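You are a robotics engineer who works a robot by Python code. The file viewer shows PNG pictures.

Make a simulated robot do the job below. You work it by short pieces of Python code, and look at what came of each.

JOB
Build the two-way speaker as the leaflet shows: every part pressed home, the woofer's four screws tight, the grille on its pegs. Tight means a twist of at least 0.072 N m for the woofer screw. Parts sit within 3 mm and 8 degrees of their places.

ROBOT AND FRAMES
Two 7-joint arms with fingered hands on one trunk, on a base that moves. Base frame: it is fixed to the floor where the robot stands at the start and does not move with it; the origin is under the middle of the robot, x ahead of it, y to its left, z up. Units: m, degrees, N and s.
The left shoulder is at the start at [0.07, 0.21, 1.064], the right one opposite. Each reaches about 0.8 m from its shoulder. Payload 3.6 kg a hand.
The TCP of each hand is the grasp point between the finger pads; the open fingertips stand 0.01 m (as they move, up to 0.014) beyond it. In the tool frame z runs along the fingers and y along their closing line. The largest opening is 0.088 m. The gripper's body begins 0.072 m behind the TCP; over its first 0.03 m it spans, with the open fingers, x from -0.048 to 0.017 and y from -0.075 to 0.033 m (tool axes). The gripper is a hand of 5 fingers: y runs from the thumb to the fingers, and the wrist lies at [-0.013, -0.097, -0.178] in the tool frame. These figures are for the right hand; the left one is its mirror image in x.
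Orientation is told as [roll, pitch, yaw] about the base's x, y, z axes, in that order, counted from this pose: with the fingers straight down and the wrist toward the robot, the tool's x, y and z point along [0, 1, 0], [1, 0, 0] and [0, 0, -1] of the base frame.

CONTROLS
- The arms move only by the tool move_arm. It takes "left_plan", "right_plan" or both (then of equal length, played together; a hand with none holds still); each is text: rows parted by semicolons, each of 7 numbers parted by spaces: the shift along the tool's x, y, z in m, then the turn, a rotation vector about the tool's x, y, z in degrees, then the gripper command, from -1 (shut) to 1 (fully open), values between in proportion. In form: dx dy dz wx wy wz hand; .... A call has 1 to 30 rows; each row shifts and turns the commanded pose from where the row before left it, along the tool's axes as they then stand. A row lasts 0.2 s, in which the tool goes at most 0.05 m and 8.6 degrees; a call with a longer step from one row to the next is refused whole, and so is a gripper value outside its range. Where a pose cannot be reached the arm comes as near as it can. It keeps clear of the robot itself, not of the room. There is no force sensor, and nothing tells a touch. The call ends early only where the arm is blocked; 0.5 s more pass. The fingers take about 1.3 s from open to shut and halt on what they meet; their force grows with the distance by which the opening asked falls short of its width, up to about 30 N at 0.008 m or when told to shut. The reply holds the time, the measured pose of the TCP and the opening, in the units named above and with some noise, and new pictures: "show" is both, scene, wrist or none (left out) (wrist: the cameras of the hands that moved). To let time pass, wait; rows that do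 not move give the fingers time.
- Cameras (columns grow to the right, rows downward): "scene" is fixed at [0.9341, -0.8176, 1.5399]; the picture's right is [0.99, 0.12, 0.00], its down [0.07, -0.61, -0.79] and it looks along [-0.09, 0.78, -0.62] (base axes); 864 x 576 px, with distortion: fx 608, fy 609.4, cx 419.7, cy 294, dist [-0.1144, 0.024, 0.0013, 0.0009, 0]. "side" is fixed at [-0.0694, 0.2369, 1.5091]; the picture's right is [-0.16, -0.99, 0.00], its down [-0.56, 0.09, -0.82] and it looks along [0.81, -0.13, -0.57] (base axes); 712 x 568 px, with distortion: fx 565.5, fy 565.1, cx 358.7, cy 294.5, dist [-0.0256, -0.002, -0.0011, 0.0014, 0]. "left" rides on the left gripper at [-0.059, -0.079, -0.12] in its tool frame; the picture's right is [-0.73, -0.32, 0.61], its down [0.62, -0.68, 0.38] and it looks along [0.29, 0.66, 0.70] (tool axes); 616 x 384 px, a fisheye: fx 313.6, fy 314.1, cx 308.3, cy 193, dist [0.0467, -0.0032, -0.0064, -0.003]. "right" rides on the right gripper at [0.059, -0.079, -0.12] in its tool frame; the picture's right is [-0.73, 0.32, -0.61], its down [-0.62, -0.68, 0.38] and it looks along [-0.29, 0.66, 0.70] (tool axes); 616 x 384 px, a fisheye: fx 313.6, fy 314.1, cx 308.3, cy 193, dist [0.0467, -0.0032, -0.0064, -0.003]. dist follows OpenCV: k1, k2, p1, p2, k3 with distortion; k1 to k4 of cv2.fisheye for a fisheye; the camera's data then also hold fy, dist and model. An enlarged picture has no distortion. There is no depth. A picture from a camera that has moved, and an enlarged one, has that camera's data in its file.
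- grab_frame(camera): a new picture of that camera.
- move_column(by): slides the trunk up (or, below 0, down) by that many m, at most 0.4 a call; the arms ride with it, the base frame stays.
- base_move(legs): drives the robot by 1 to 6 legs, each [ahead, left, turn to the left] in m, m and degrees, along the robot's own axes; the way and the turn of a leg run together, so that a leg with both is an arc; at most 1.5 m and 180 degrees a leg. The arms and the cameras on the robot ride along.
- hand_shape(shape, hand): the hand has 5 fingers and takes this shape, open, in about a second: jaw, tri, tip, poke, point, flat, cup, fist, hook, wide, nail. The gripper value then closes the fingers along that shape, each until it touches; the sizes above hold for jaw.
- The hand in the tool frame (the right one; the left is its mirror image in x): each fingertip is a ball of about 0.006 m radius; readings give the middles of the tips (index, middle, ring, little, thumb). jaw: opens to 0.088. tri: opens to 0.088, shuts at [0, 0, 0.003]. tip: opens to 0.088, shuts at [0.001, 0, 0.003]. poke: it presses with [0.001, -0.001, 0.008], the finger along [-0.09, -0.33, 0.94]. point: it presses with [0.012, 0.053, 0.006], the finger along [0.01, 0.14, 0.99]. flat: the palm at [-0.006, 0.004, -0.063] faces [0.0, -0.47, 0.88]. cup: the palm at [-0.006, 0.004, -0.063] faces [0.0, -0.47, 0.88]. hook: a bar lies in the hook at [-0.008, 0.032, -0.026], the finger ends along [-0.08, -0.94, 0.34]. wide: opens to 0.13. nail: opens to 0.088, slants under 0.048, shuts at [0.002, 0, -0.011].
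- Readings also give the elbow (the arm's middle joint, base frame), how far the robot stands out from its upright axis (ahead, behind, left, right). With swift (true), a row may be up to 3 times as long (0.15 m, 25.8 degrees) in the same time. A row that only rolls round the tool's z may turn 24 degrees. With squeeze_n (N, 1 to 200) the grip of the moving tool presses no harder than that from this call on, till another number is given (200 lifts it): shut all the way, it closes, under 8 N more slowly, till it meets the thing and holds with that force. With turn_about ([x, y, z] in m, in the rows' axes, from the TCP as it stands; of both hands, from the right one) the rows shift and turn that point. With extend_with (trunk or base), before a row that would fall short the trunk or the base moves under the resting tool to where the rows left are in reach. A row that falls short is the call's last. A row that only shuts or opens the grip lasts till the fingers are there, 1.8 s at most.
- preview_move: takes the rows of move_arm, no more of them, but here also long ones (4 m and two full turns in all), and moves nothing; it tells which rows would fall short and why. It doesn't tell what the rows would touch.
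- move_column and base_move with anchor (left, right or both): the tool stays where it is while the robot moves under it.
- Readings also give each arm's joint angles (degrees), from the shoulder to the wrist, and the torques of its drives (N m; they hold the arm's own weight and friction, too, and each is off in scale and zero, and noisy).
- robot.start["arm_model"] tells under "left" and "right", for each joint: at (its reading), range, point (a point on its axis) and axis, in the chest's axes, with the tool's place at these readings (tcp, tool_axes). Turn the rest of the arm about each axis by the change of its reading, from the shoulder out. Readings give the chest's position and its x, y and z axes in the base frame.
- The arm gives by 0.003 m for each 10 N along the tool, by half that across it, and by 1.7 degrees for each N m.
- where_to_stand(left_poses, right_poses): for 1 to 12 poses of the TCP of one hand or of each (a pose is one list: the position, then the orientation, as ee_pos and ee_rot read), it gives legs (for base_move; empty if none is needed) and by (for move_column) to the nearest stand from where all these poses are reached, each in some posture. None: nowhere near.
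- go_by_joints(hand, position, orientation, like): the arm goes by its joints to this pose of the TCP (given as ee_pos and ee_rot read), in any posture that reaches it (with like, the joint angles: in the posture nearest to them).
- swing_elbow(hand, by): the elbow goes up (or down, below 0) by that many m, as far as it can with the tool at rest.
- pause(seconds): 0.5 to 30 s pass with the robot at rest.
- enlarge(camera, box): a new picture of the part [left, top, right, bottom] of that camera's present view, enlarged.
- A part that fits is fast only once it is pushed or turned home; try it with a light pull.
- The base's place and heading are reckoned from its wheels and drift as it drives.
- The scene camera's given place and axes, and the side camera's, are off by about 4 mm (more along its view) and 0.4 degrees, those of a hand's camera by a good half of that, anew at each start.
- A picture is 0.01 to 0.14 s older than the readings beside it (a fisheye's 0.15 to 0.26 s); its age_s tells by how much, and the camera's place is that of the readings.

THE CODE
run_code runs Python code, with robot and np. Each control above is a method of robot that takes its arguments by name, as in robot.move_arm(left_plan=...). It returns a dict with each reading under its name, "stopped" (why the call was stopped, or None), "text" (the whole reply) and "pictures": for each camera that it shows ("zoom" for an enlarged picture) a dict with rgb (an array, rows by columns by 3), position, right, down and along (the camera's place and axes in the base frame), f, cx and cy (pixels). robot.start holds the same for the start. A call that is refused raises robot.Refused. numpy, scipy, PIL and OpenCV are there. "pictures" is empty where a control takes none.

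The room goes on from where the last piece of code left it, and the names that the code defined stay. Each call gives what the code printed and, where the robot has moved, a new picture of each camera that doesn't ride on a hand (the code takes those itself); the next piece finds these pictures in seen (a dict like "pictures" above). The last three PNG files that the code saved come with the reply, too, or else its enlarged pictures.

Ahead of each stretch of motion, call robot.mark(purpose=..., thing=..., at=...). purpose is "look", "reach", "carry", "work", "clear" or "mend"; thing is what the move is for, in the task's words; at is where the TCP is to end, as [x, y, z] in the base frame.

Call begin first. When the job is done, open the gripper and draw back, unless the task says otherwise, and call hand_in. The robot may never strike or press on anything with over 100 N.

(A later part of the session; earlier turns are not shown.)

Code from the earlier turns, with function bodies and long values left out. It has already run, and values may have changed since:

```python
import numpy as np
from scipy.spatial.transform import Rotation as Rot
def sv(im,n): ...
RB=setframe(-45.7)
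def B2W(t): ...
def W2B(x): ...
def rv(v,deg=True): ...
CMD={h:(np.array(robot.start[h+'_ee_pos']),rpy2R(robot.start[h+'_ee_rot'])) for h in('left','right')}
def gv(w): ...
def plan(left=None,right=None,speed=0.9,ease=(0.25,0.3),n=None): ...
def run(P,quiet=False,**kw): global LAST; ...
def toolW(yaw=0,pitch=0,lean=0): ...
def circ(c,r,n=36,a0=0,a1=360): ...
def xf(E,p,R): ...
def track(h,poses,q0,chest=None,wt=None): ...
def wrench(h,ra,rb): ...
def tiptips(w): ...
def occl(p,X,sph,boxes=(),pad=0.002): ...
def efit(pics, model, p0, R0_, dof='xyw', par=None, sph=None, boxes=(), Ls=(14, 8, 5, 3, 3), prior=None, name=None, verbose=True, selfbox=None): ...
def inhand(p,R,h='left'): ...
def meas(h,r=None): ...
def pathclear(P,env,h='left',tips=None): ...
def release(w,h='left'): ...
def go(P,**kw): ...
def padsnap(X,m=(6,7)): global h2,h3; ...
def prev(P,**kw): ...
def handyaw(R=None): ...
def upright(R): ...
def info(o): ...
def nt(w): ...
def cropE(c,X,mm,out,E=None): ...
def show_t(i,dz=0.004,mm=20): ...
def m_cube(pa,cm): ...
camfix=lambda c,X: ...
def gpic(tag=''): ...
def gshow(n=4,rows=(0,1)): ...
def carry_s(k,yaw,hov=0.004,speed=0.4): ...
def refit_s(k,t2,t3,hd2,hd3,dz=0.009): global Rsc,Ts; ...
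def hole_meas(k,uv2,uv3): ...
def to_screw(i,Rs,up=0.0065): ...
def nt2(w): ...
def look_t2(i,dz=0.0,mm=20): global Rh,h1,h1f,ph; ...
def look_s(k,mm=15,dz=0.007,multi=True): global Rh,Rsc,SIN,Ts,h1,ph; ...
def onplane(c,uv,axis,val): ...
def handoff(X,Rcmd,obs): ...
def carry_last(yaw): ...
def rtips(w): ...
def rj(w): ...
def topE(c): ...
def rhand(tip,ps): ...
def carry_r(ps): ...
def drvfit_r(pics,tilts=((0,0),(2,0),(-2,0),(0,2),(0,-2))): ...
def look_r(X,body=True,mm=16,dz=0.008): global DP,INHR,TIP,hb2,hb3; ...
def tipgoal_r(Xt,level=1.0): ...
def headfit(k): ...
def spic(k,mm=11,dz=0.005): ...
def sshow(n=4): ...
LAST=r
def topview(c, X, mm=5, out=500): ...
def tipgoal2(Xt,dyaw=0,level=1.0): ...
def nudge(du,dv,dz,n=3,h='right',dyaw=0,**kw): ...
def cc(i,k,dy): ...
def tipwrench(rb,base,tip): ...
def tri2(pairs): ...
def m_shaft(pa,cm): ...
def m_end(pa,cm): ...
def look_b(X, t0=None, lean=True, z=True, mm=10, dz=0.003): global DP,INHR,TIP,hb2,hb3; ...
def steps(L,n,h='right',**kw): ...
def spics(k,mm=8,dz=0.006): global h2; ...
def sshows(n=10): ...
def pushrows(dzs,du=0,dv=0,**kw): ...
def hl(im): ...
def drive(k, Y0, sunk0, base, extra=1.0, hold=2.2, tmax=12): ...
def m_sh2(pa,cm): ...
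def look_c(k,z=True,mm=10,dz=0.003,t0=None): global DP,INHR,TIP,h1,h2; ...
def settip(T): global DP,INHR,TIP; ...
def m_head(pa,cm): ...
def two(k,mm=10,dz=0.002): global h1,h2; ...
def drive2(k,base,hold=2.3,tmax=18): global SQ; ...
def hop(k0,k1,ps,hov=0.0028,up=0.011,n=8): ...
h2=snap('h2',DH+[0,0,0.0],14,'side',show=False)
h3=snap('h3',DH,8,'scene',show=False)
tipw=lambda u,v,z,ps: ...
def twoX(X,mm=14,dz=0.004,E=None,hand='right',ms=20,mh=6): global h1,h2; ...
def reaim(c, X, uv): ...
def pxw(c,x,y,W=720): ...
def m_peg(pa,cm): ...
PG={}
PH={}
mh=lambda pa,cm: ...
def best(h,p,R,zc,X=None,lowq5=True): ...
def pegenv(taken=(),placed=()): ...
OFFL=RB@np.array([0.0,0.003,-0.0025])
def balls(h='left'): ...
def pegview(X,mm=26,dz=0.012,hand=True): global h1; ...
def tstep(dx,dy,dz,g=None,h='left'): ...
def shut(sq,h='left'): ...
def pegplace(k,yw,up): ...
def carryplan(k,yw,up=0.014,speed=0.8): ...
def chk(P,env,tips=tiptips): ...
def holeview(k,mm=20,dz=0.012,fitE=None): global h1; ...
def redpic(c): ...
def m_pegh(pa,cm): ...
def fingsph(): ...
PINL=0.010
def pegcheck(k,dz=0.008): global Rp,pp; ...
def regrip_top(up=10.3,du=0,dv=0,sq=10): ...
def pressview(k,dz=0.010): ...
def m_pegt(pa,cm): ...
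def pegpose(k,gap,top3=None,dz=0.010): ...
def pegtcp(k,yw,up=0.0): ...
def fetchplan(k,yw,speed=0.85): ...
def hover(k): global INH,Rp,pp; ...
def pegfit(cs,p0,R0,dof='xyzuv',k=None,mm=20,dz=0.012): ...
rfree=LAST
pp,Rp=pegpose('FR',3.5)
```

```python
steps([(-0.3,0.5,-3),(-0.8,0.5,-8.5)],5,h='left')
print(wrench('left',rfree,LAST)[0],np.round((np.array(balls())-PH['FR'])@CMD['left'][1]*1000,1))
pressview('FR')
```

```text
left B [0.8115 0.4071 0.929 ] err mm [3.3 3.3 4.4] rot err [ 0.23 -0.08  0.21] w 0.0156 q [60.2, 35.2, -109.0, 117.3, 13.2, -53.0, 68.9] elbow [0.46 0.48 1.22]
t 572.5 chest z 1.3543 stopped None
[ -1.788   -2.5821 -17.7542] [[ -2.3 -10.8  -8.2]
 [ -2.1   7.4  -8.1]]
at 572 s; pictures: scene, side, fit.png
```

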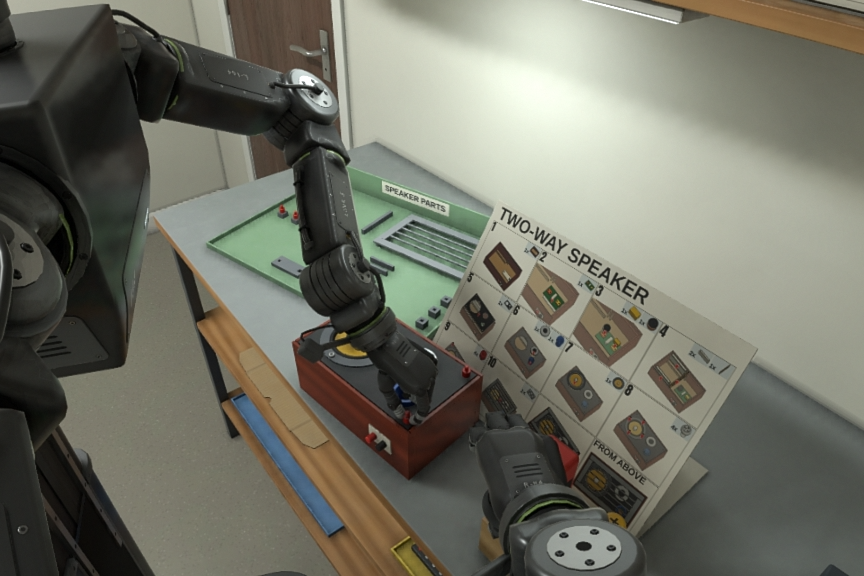

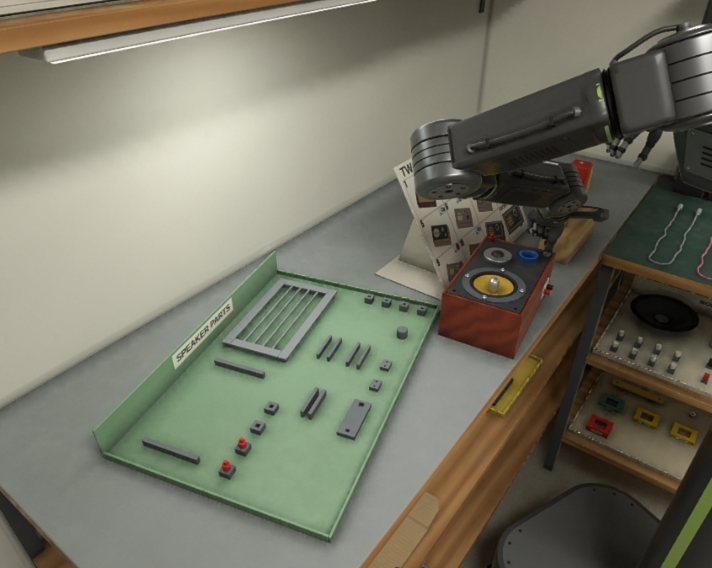

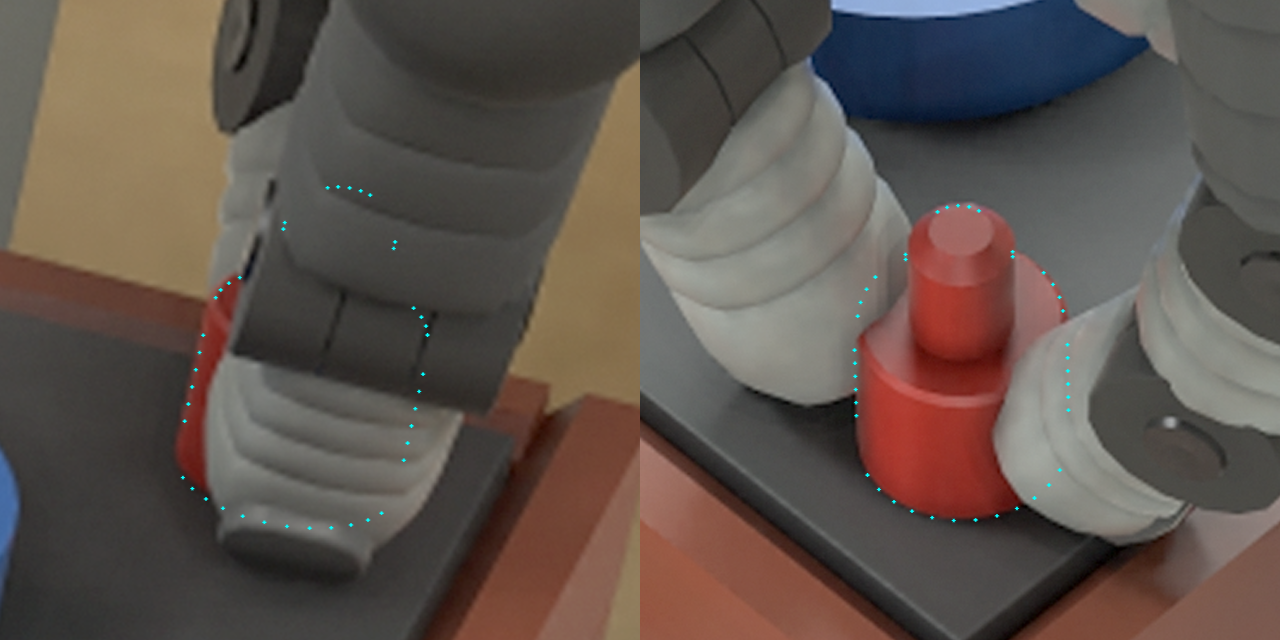

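```python
steps([(1.0,0.0,9.2)],3,h='left')
print(wrench('left',rfree,LAST)[0])
pressview('FR')
import shutil;shutil.copy('fit.png','a.png')
robot.mark(purpose='clear',thing='second peg',at=[float(x) for x in CMD['left'][0]+[0,0,0.02]])
run({'left':release(0.024,'left')},quiet=True)
pressview('FR')
P=fetchplan('p2',45)
chk(P,pegenv(('p4','p3'),('BR','FR')))
for p,R,g_ in P['left'][:6]: print(np.round(W2B(p),3),round(handyaw(R)),end=';')
```

```text
left B [0.812  0.4072 0.9301] err mm [ 2.8  3.4 -3.7] rot err [0.07 0.17 0.3 ] w 0.015 q [60.5, 35.2, -108.9, 117.8, 13.9, -53.6, 68.6] elbow [0.46 0.48 1.22]
t 573.3 chest z 1.353 stopped None
[ 0.5292 -1.3267  0.2539]
n24 [45, 74, -118, 54, 28, -13, 131] err0.2 q6[-58,-13] dq9 q4max136 [0.28 0.38 1.27] every row is in reach ((-2.6, 'index', 'pegFR'), 0)
[0.809 0.404 0.938] -65;[0.809 0.404 0.952] -65;[0.792 0.409 0.963] -63;[0.765 0.417 0.97 ] -59;[0.732 0.427 0.972] -55;[0.694 0.438 0.972] -49;
at 575 s; pictures: scene, side, a.png, fit.png
```

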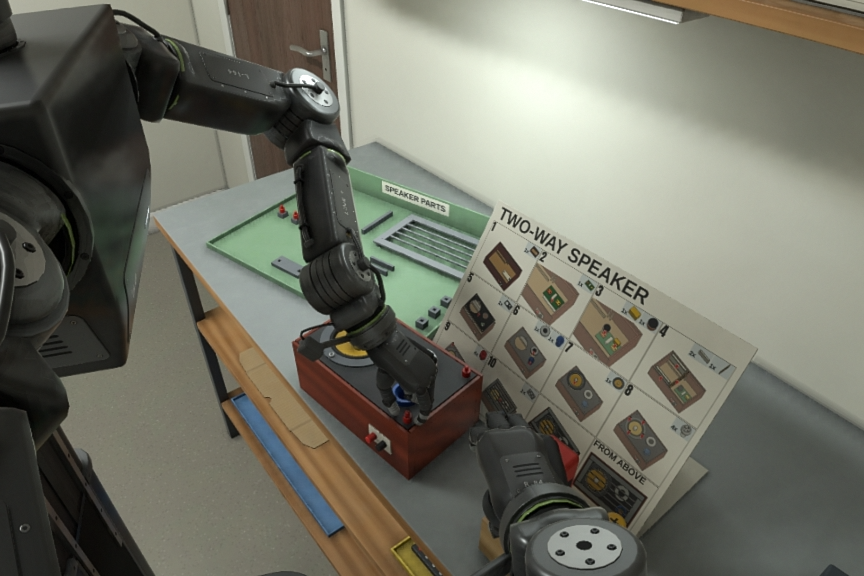

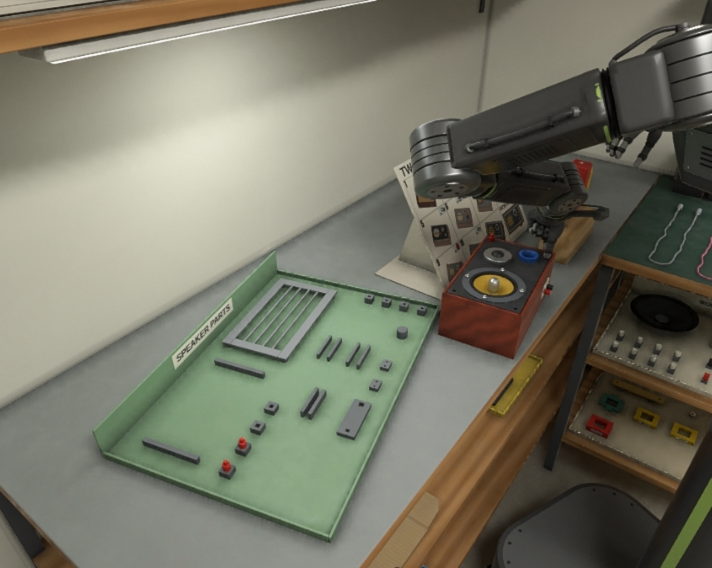

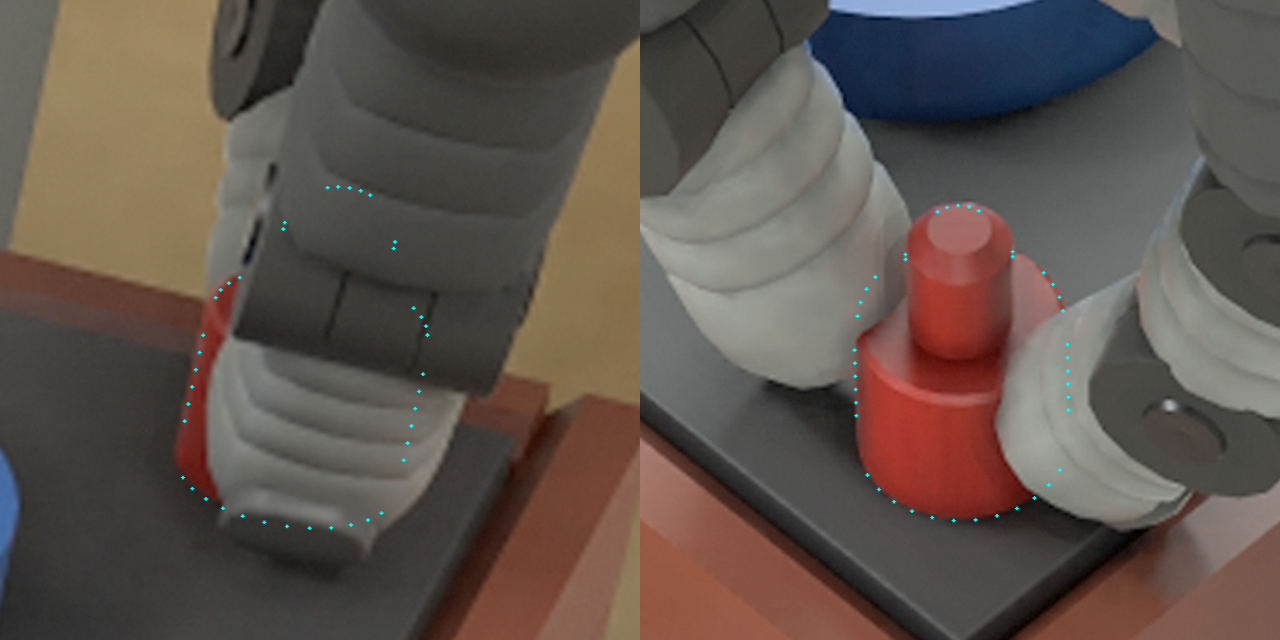

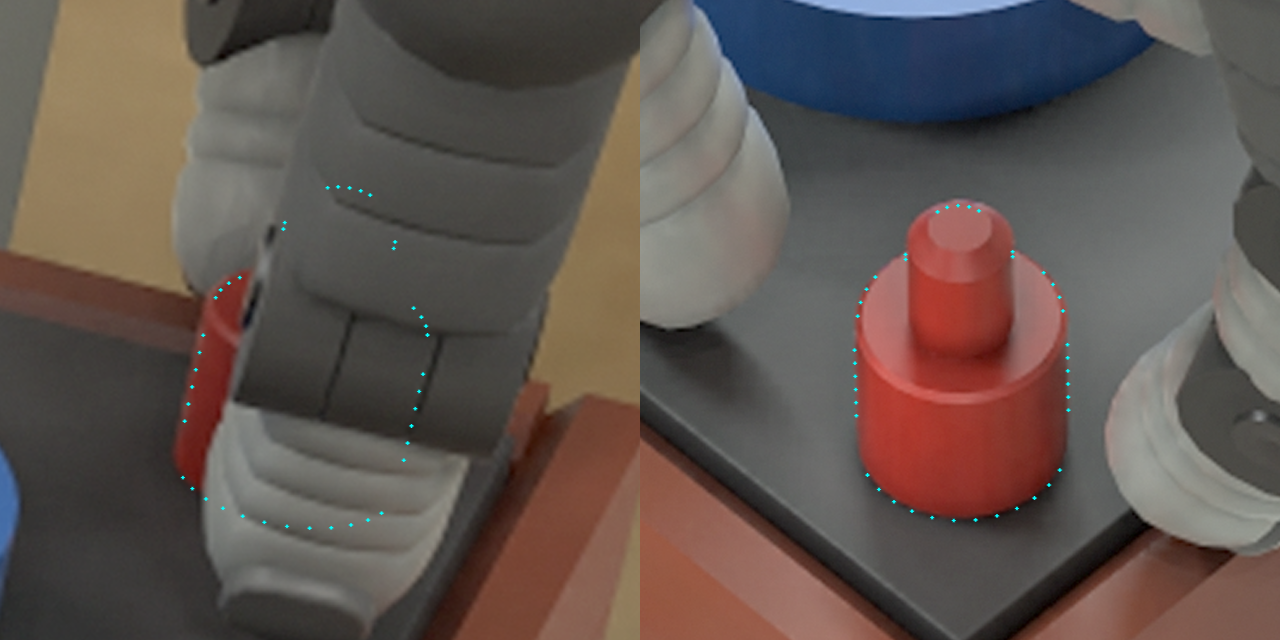

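```python
def pegtcp(k,yw,up=0.0):
    R=toolW(yw);return PG[k]+[0,0,0.0097+up]-R@np.array([-0.0001,-0.0006,0])-OFFL,R
def fetchplan(k,yw,speed=0.85):
    pc,Rc=CMD['left'];y0=handyaw(Rc);g=pegtcp(k,yw);a=W2B(pc);b=W2B(g[0]);G=gv(0.026)
    pt=lambda t,z:B2W([a[0]+(b[0]-a[0])*t,a[1]+(b[1]-a[1])*t,z])
    tm=min(0.6,max(0.3,(a[0]-0.52)/(a[0]-b[0])+0.1))
    w=[(pc+[0,0,0.024],Rc,G),(pt(0.1,0.972),toolW(y0+(yw-y0)*0.08),G),(pt(tm,0.966),toolW(y0+(yw-y0)*(tm-0.01)),G),(pt(0.92,0.895),toolW(y0+(yw-y0)*0.94),G),(g[0]+[0,0,0.024],g[1],G),(g[0],g[1],G)]
    return plan(left=w,speed=speed,ease=(0.3,0.35))
def chk(P,env,tips=tiptips):
    o=track('left',[(a,b) for a,b,_ in P['left']],LAST['left_joint angles']);c=pathclear(P,env,'left',tips);pv=prev(P);print(info(o),np.round(W2B(o[-1][1]),2),pv,c);return c[0][0],pv
P=fetchplan('p2',52)
e_=pegenv(('p4','p3'),('BR',));c,pv=chk(P,e_)
print(pathclear({'left':P['left'][:-3]},{k:v for k,v in e_.items() if k not in('baffle','rightrim','frontrim')},'left',tiptips))
for p,R,g_ in P['left'][:5]: print(np.round(W2B(p),3),round(handyaw(R)),end=';')
if c>0 and pv.startswith('every'):
    robot.mark(purpose='reach',thing='third peg',at=[float(x) for x in P['left'][-1][0]+OFFL])
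    go(P)
    pegview(PG['p2'],26,0.008)
    print(np.round((np.array(balls())-PG['p2'])@CMD['left'][1]*1000,1))
```

```text
n25 [46, 73, -117, 54, 40, -18, 124] err0.2 q6[-58,-18] dq9 q4max136 [0.28 0.39 1.27] every row is in reach ((3.4, 'index', 'p2'), 23)
((13.8, 'thumb', 'portin'), 0)
[0.809 0.404 0.938] -65;[0.809 0.404 0.951] -65;[0.799 0.407 0.965] -64;[0.773 0.414 0.97 ] -60;[0.741 0.424 0.972] -55;left B [0.1348 0.6042 0.8455] err mm [ 0.1  2.4 -1.1] rot err [0.08 0.06 0.18] w 0.0245 q [44.2, 73.2, -114.9, 54.2, 39.1, -18.6, 124.6] elbow [0.28 0.38 1.26]
t 580.9 chest z 1.3541 stopped None
[[  0.6 -20.3  -8. ]
 [  0.2  19.2  -8.7]]
at 581 s; pictures: scene, side, fit.png
```

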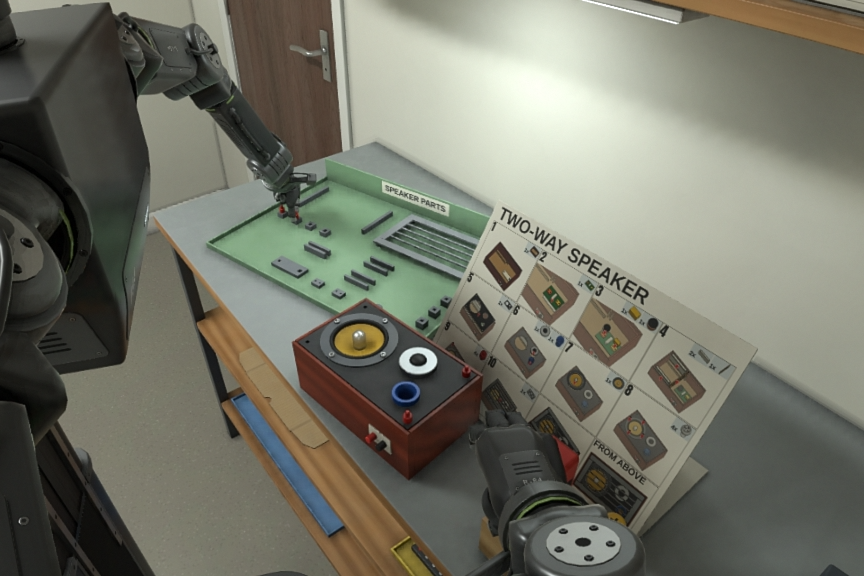

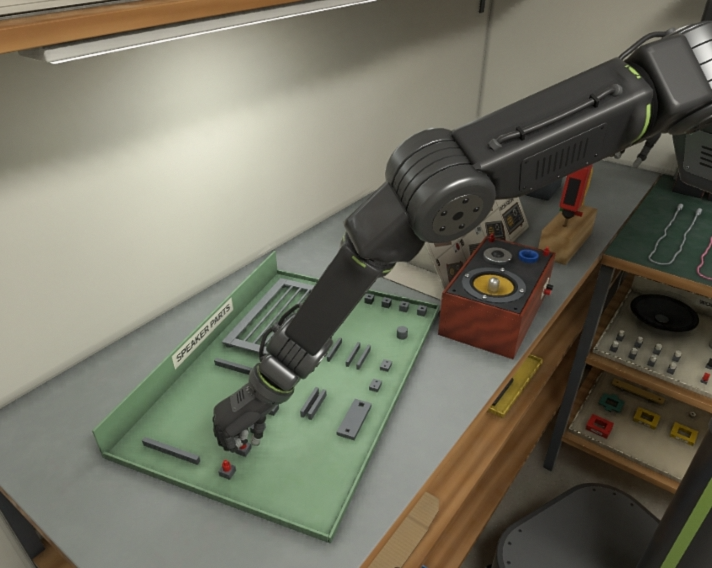

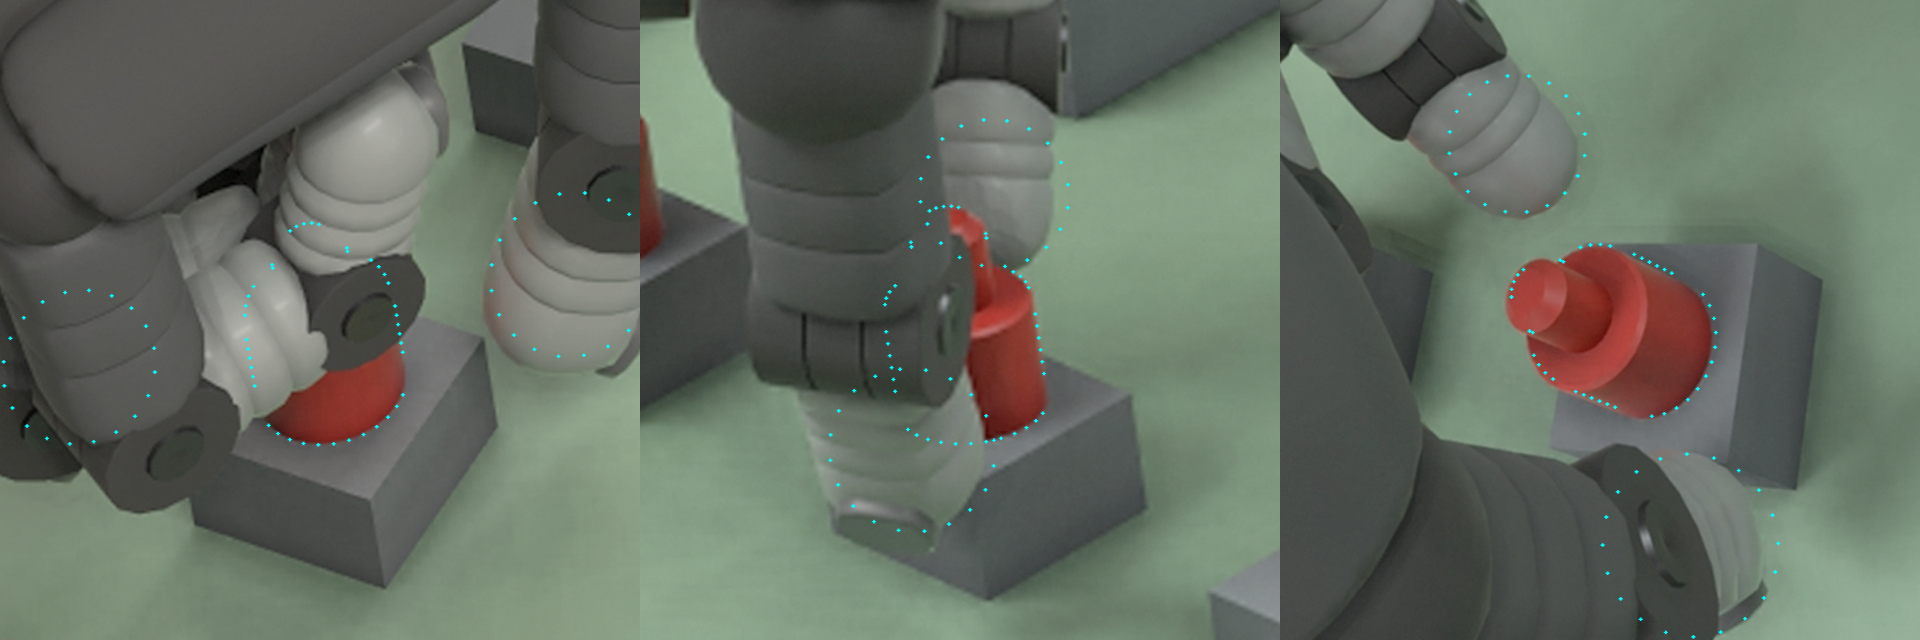

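```python
def placedfit(ks):
    ims=[]
    for k in ks:
        padsnap(PH[k]+[0,0,0.009],(22,26));cs=[h2,h3];rs=[redpic(c) for c in cs]
        f_=efit(rs,m_peg,PH[k],RB,'xyz',Ls=(8,5,3,3),verbose=False);p=f_[0]
        print(k,'collar - hole',np.round(W2B(p-PH[k])*1000,2))
        ims.append(np.vstack([cropE(c,PH[k]+[0,0,0.008],14,480,xf(m_peg([],(c['position']-p)@RB),p,RB)) for c in cs]))
    sv(np.hstack(ims),'b.png')
placedfit(('BR','FR'))
run({'left':[tstep(-1.0,0.4,0.5,gv(0.019))]},quiet=True);shut(12)
pegview(PG['p2'],22,0.008)
print(np.round((np.array(balls())-PG['p2'])@CMD['left'][1]*1000,1))
INH=inhand(PG['p2'],RB,'left');print(np.round(INH[0]*1000,1))
```

```text
BR collar - hole [-0.05  0.02 -0.11]
FR collar - hole [-0.15  0.14  0.27]
left B [0.1349 0.6049 0.8445] err mm [-0.1  2.  -1.6] rot err [0.1  0.04 0.1 ] w 0.0113 q [44.3, 72.8, -115.1, 53.6, 39.9, -18.4, 123.9] elbow [0.28 0.39 1.26]
t 582.9 chest z 1.3541 stopped None
[[-0.1 -8.7 -8.9]
 [-1.7 10.8 -7.1]]
[ 0.1 -0.5 10.1]
at 583 s; pictures: scene, side, b.png, fit.png
```

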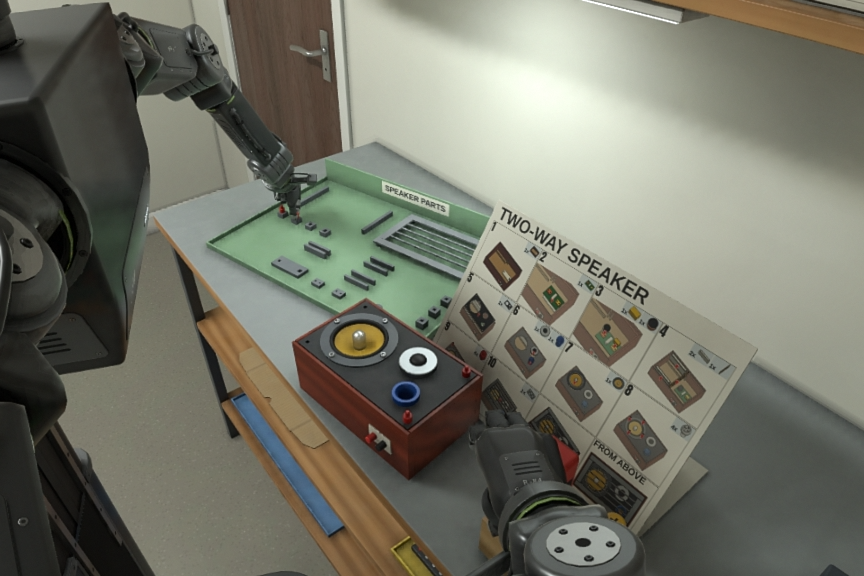

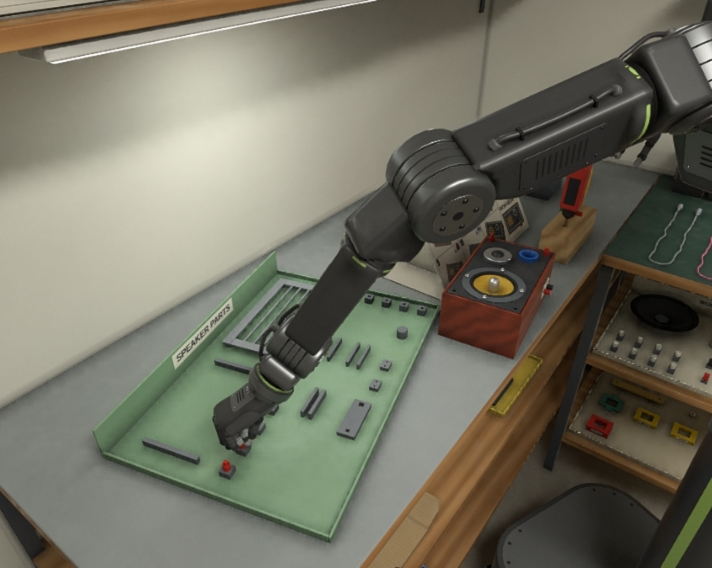

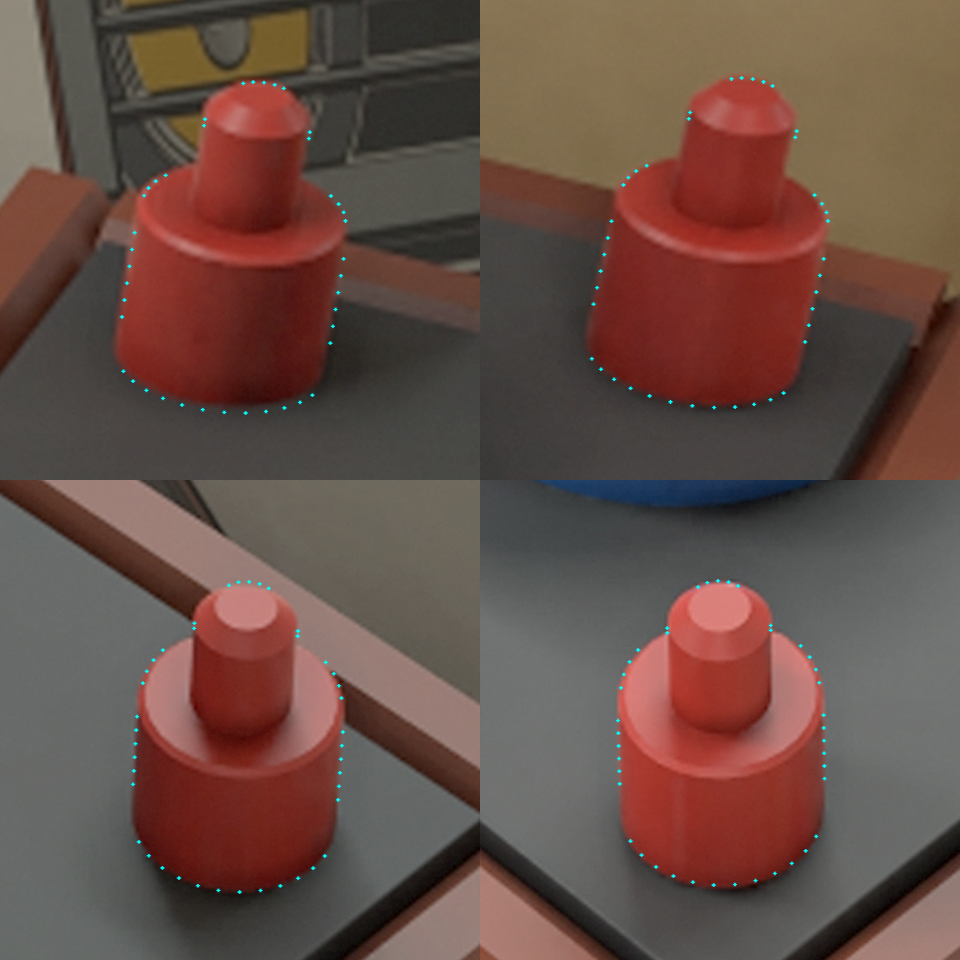

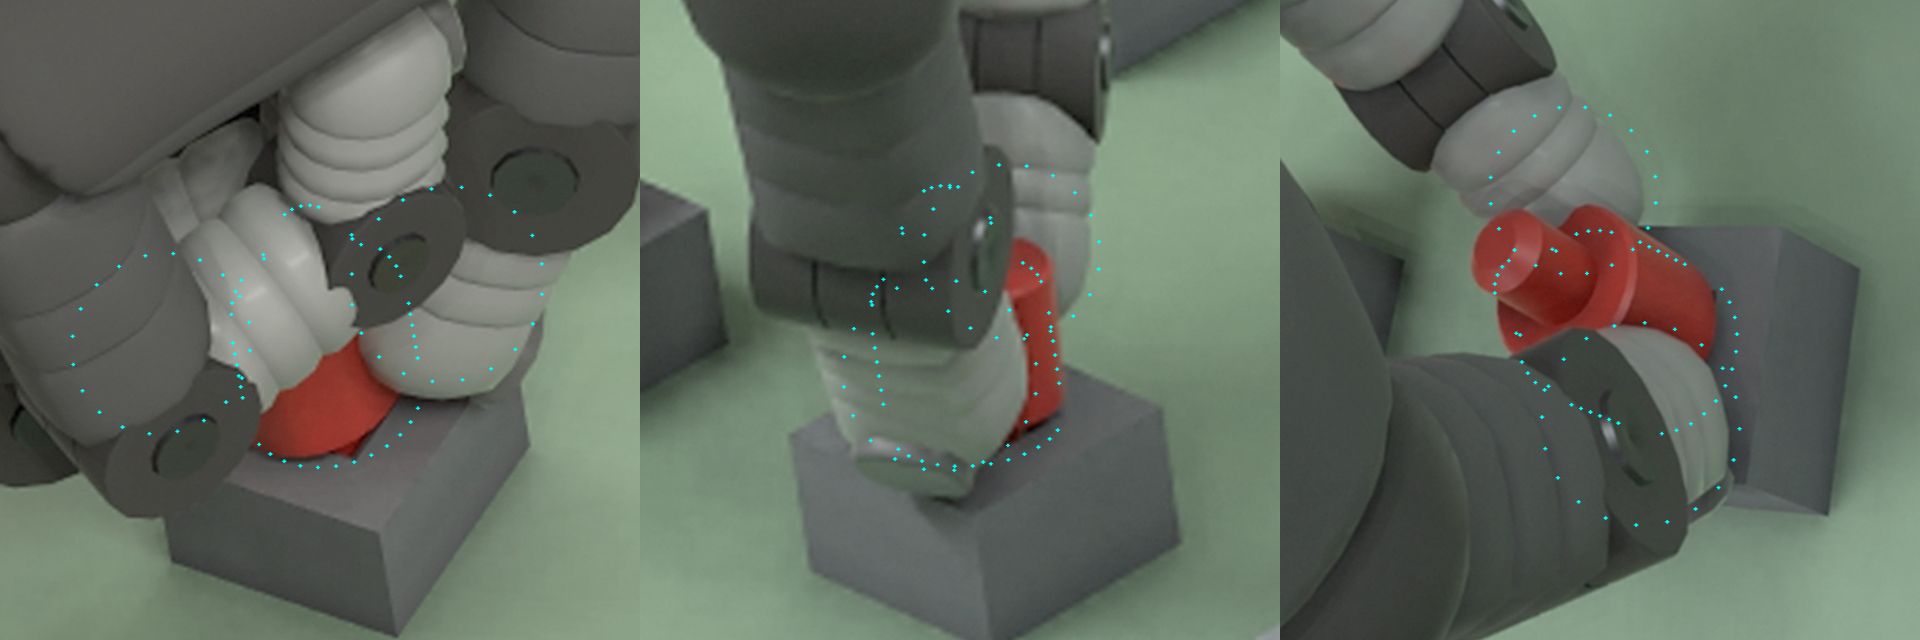

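```python
def carryplan(k,yw,up=0.014,speed=0.8):
    pc,Rc=CMD['left'];y0=handyaw(Rc);g=pegplace(k,yw,up);a=W2B(pc);b=W2B(g[0])
    pt=lambda t,z:B2W([a[0]+(b[0]-a[0])*t,a[1]+(b[1]-a[1])*t,z])
    w=[(pc+[0,0,0.022],Rc),(pt(0.14,0.91),toolW(y0+(yw-y0)*0.1)),(pt(0.55,0.965),toolW(y0+(yw-y0)*0.53)),(pt(0.9,0.972),toolW(y0+(yw-y0)*0.92)),(g[0]+[0,0,0.012],g[1]),g]
    return plan(left=w,speed=speed,ease=(0.4,0.3))
P=carryplan('BL',-58)
c,pv=chk(P,pegenv(('p4','p3','p2'),('BR','FR')))
print(pathclear(P,{k:v for k,v in pegenv(('p4','p3','p2'),('BR','FR')).items() if k!='holdp2'},'left',tiptips))
if c>0 and pv.startswith('every'):
    robot.mark(purpose='carry',thing='third peg',at=[float(x) for x in P['left'][-1][0]+OFFL])
    go(P);hover('BL')
```

```text
n24 [50, 79, -98, 123, 24, -25, 44] err0.2 q6[-34,-19] dq8 q4max126 [0.27 0.38 1.3 ] every row is in reach ((3.7, 'index', 'holdp2'), 0)
((14.7, 'index', 'trayfloor'), 0)
left B [0.5846 0.4962 0.9445] err mm [ 0.7  2.8 -1.5] rot err [0.31 0.05 0.3 ] w 0.0102 q [55.1, 78.9, -102.6, 123.0, 22.1, -24.9, 46.9] elbow [0.27 0.39 1.3 ]
t 588.3 chest z 1.3519 stopped None
pin end - hole [0.34 0.36 4.76] collar [ 1.    0.44 14.74] lean [3.8 0.5]
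in hand [ 0.4  0.1 10.4]
at 588 s; pictures: scene, side, fit.png
```

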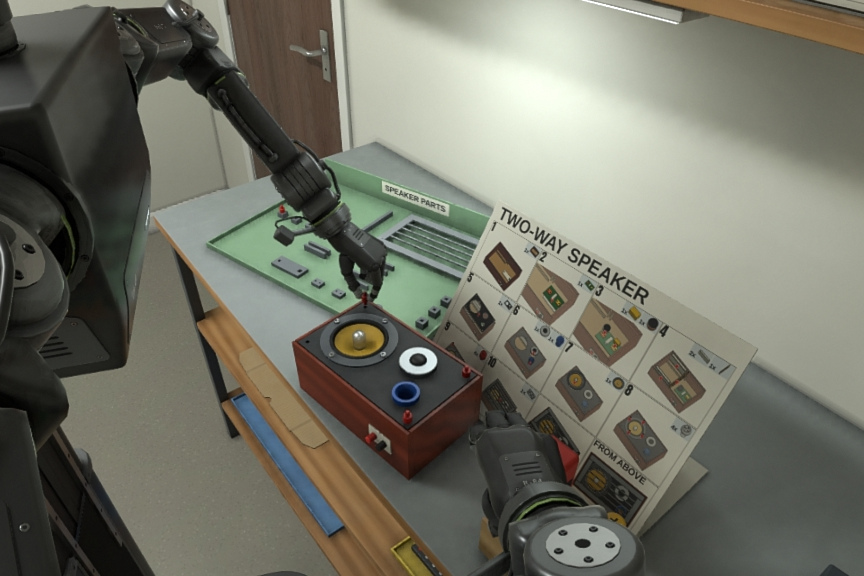

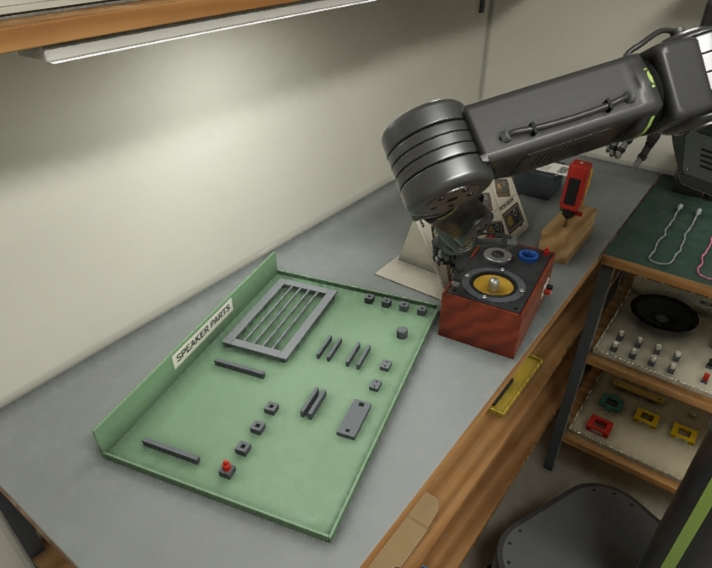

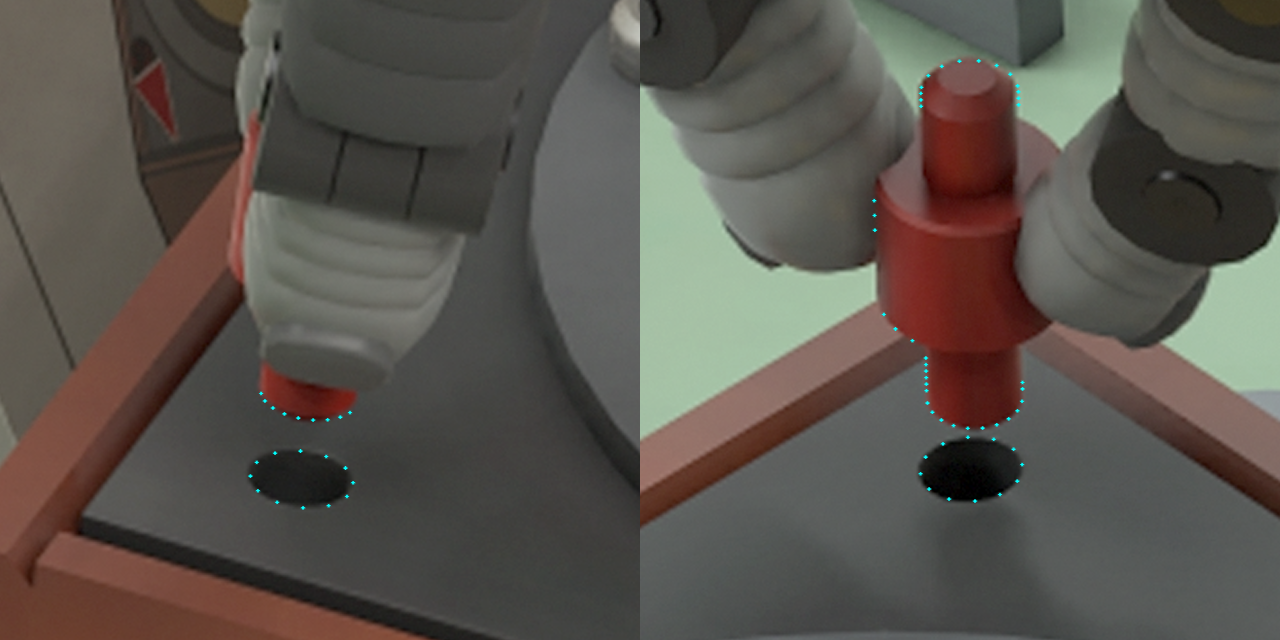

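```python
def peggoal(k,z,level=0.85):
    D=rv(Rot.from_matrix(upright(Rp)@Rp.T).as_rotvec()*level,False);pc,Rc=CMD['left'];pm=meas('left')[0];e=pp-Rp[:,2]*PINL
    return pc+(PH[k]+[0,0,z*0.001]+D@(pm-e))-pm,D@Rc
g=peggoal('BL',0.2);print(np.round(W2B(g[0]-CMD['left'][0])*1000,2))
go(plan(left=[g],n=4))
rfree=LAST
hover('BL')
```

```text
[-1.49 -0.5  -4.55]
left B [0.5834 0.4952 0.9403] err mm [ 0.9  2.3 -1.1] rot err [0.05 0.04 0.26] w 0.0105 q [51.6, 79.7, -100.9, 121.4, 16.1, -19.8, 51.9] elbow [0.27 0.38 1.29]
t 589.4 chest z 1.3519 stopped None
pin end - hole [-0.26  0.45  0.25] collar [-0.16  0.57 10.25] lean [0.6 0.7]
in hand [ 1.7  0.3 10.6]
at 589 s; pictures: scene, side, fit.png
```

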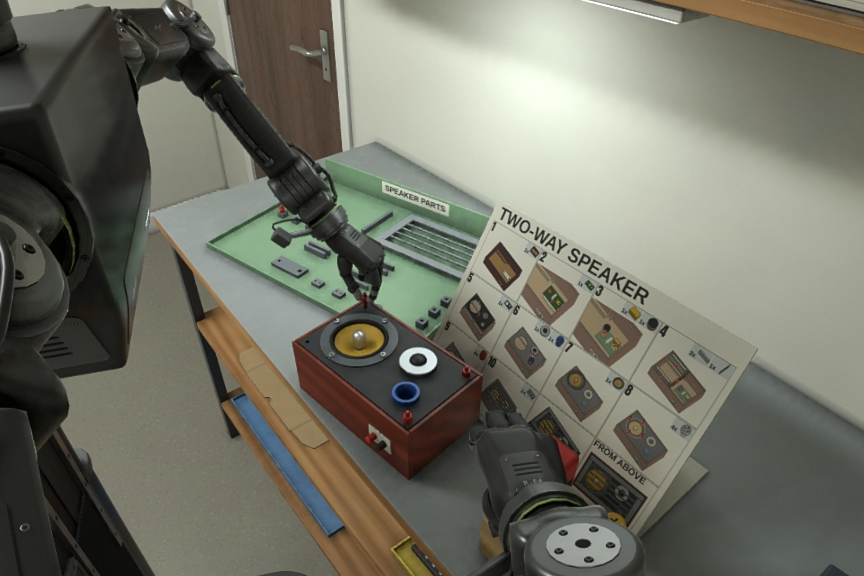

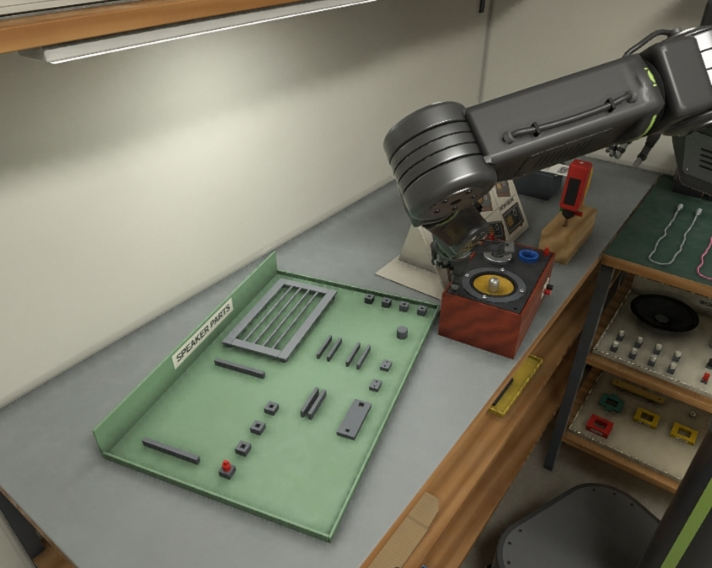

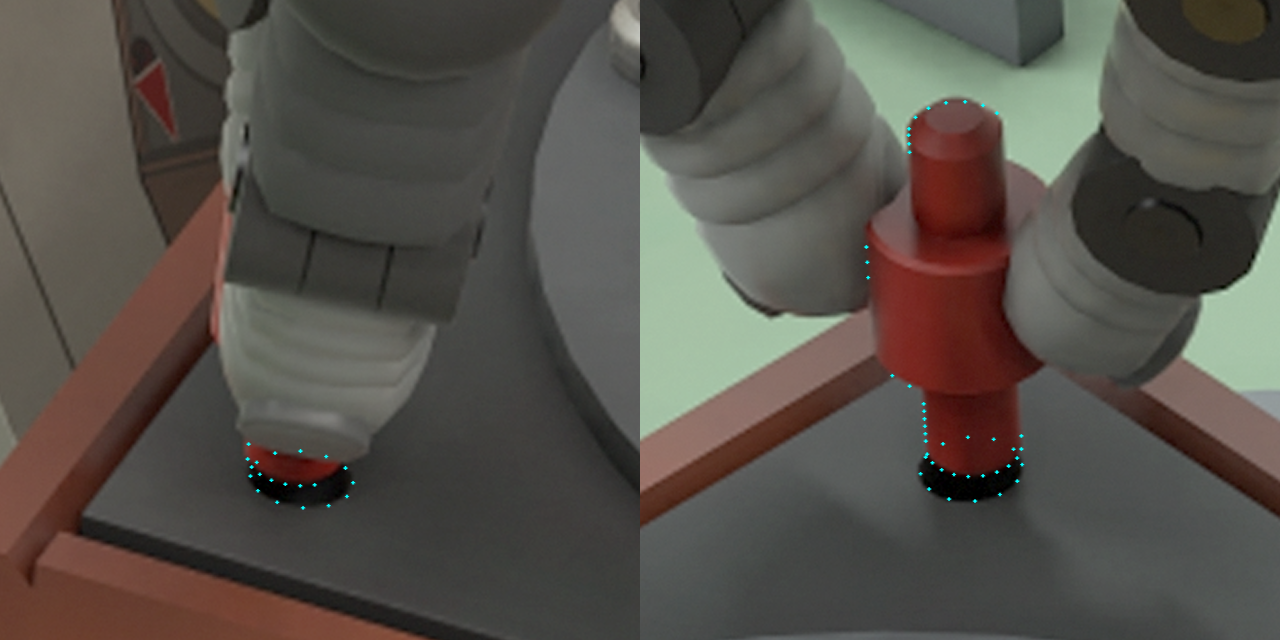

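```python
robot.mark(purpose='work',thing='third peg',at=[float(x) for x in PH['BL']+[0,0,0.010]])
steps([(0.2,-0.5,-1.5),(0.1,-0.5,-5.5),(-0.4,-0.5,-11),(-0.9,-0.5,-18.5)],10,h='left')
print(wrench('left',rfree,LAST)[0],np.round((np.array(balls())-PH['BL'])@CMD['left'][1]*1000,1))
pressview('BL')
```

```text
left B [0.5843 0.4945 0.9289] err mm [2.8 2.1 6. ] rot err [ 0.24 -0.03  0.27] w 0.0119 q [49.1, 78.1, -99.8, 119.3, 12.9, -18.9, 54.5] elbow [0.27 0.38 1.29]
t 591.7 chest z 1.3511 stopped None
[  5.9699   7.7574 -19.8026] [[-1.4 -8.5 -8.3]
 [-3.1 10.4 -6. ]]
at 592 s; pictures: scene, side, fit.png
```

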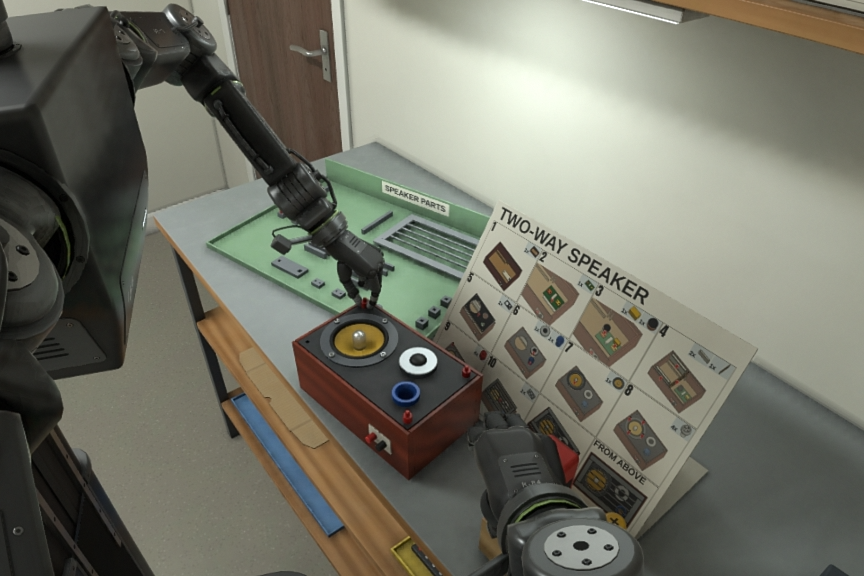

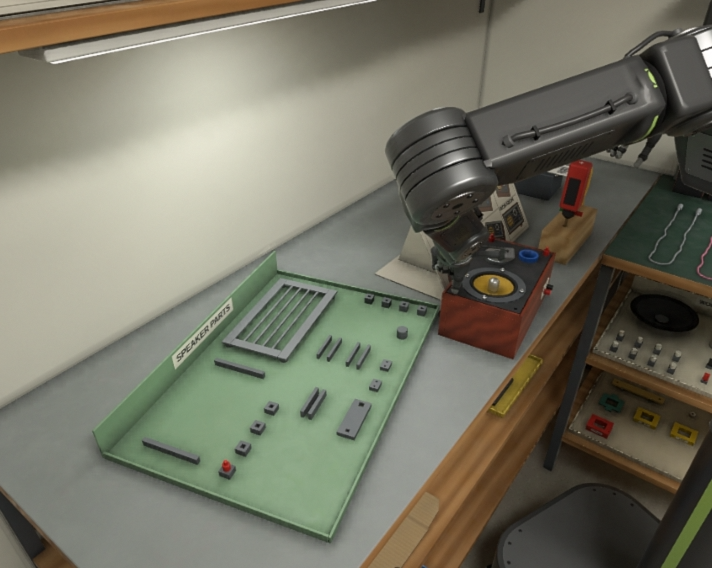

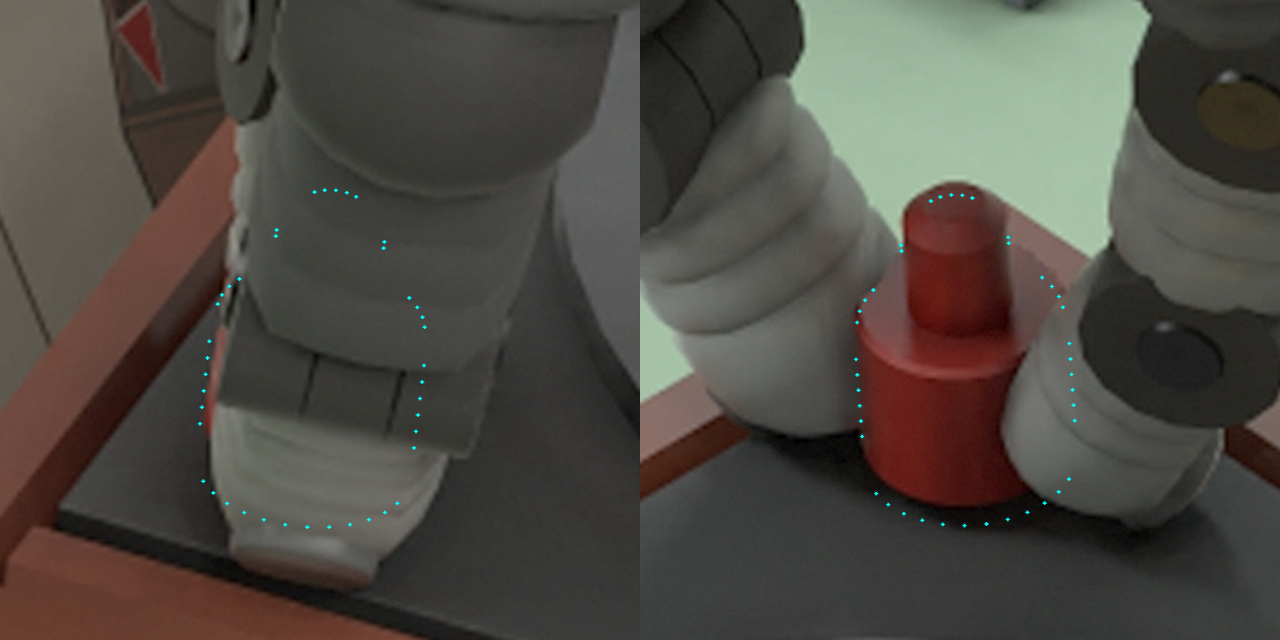

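```python
steps([(0.9,0.2,7.5)],1,h='left',quiet=True)
regrip_top(10.6,0,0.3)
rfree=LAST
pressview('BL');shutil.copy('fit.png','a.png')
steps([(-0.2,0.1,-4),(-1.0,0.2,-10)],5,h='left')
print(wrench('left',rfree,LAST)[0])
pressview('BL')
```

```text
left B [0.5833 0.4957 0.9394] err mm [ 0.9  2.8 -1.7] rot err [ 0.11 -0.    0.23] w 0.0068 q [50.8, 79.6, -100.2, 121.3, 15.9, -19.7, 52.0] elbow [0.27 0.38 1.3 ]
t 596.0 chest z 1.351 stopped None
left B [0.5846 0.495  0.936 ] err mm [3.2 1.9 5. ] rot err [ 0.25 -0.27  0.29] w 0.0049 q [49.8, 79.0, -99.6, 120.3, 14.6, -19.1, 53.0] elbow [0.27 0.38 1.3 ]
t 597.3 chest z 1.3524 stopped None
[  3.2729  -0.4437 -21.9886]
at 597 s; pictures: scene, side, a.png, fit.png
```

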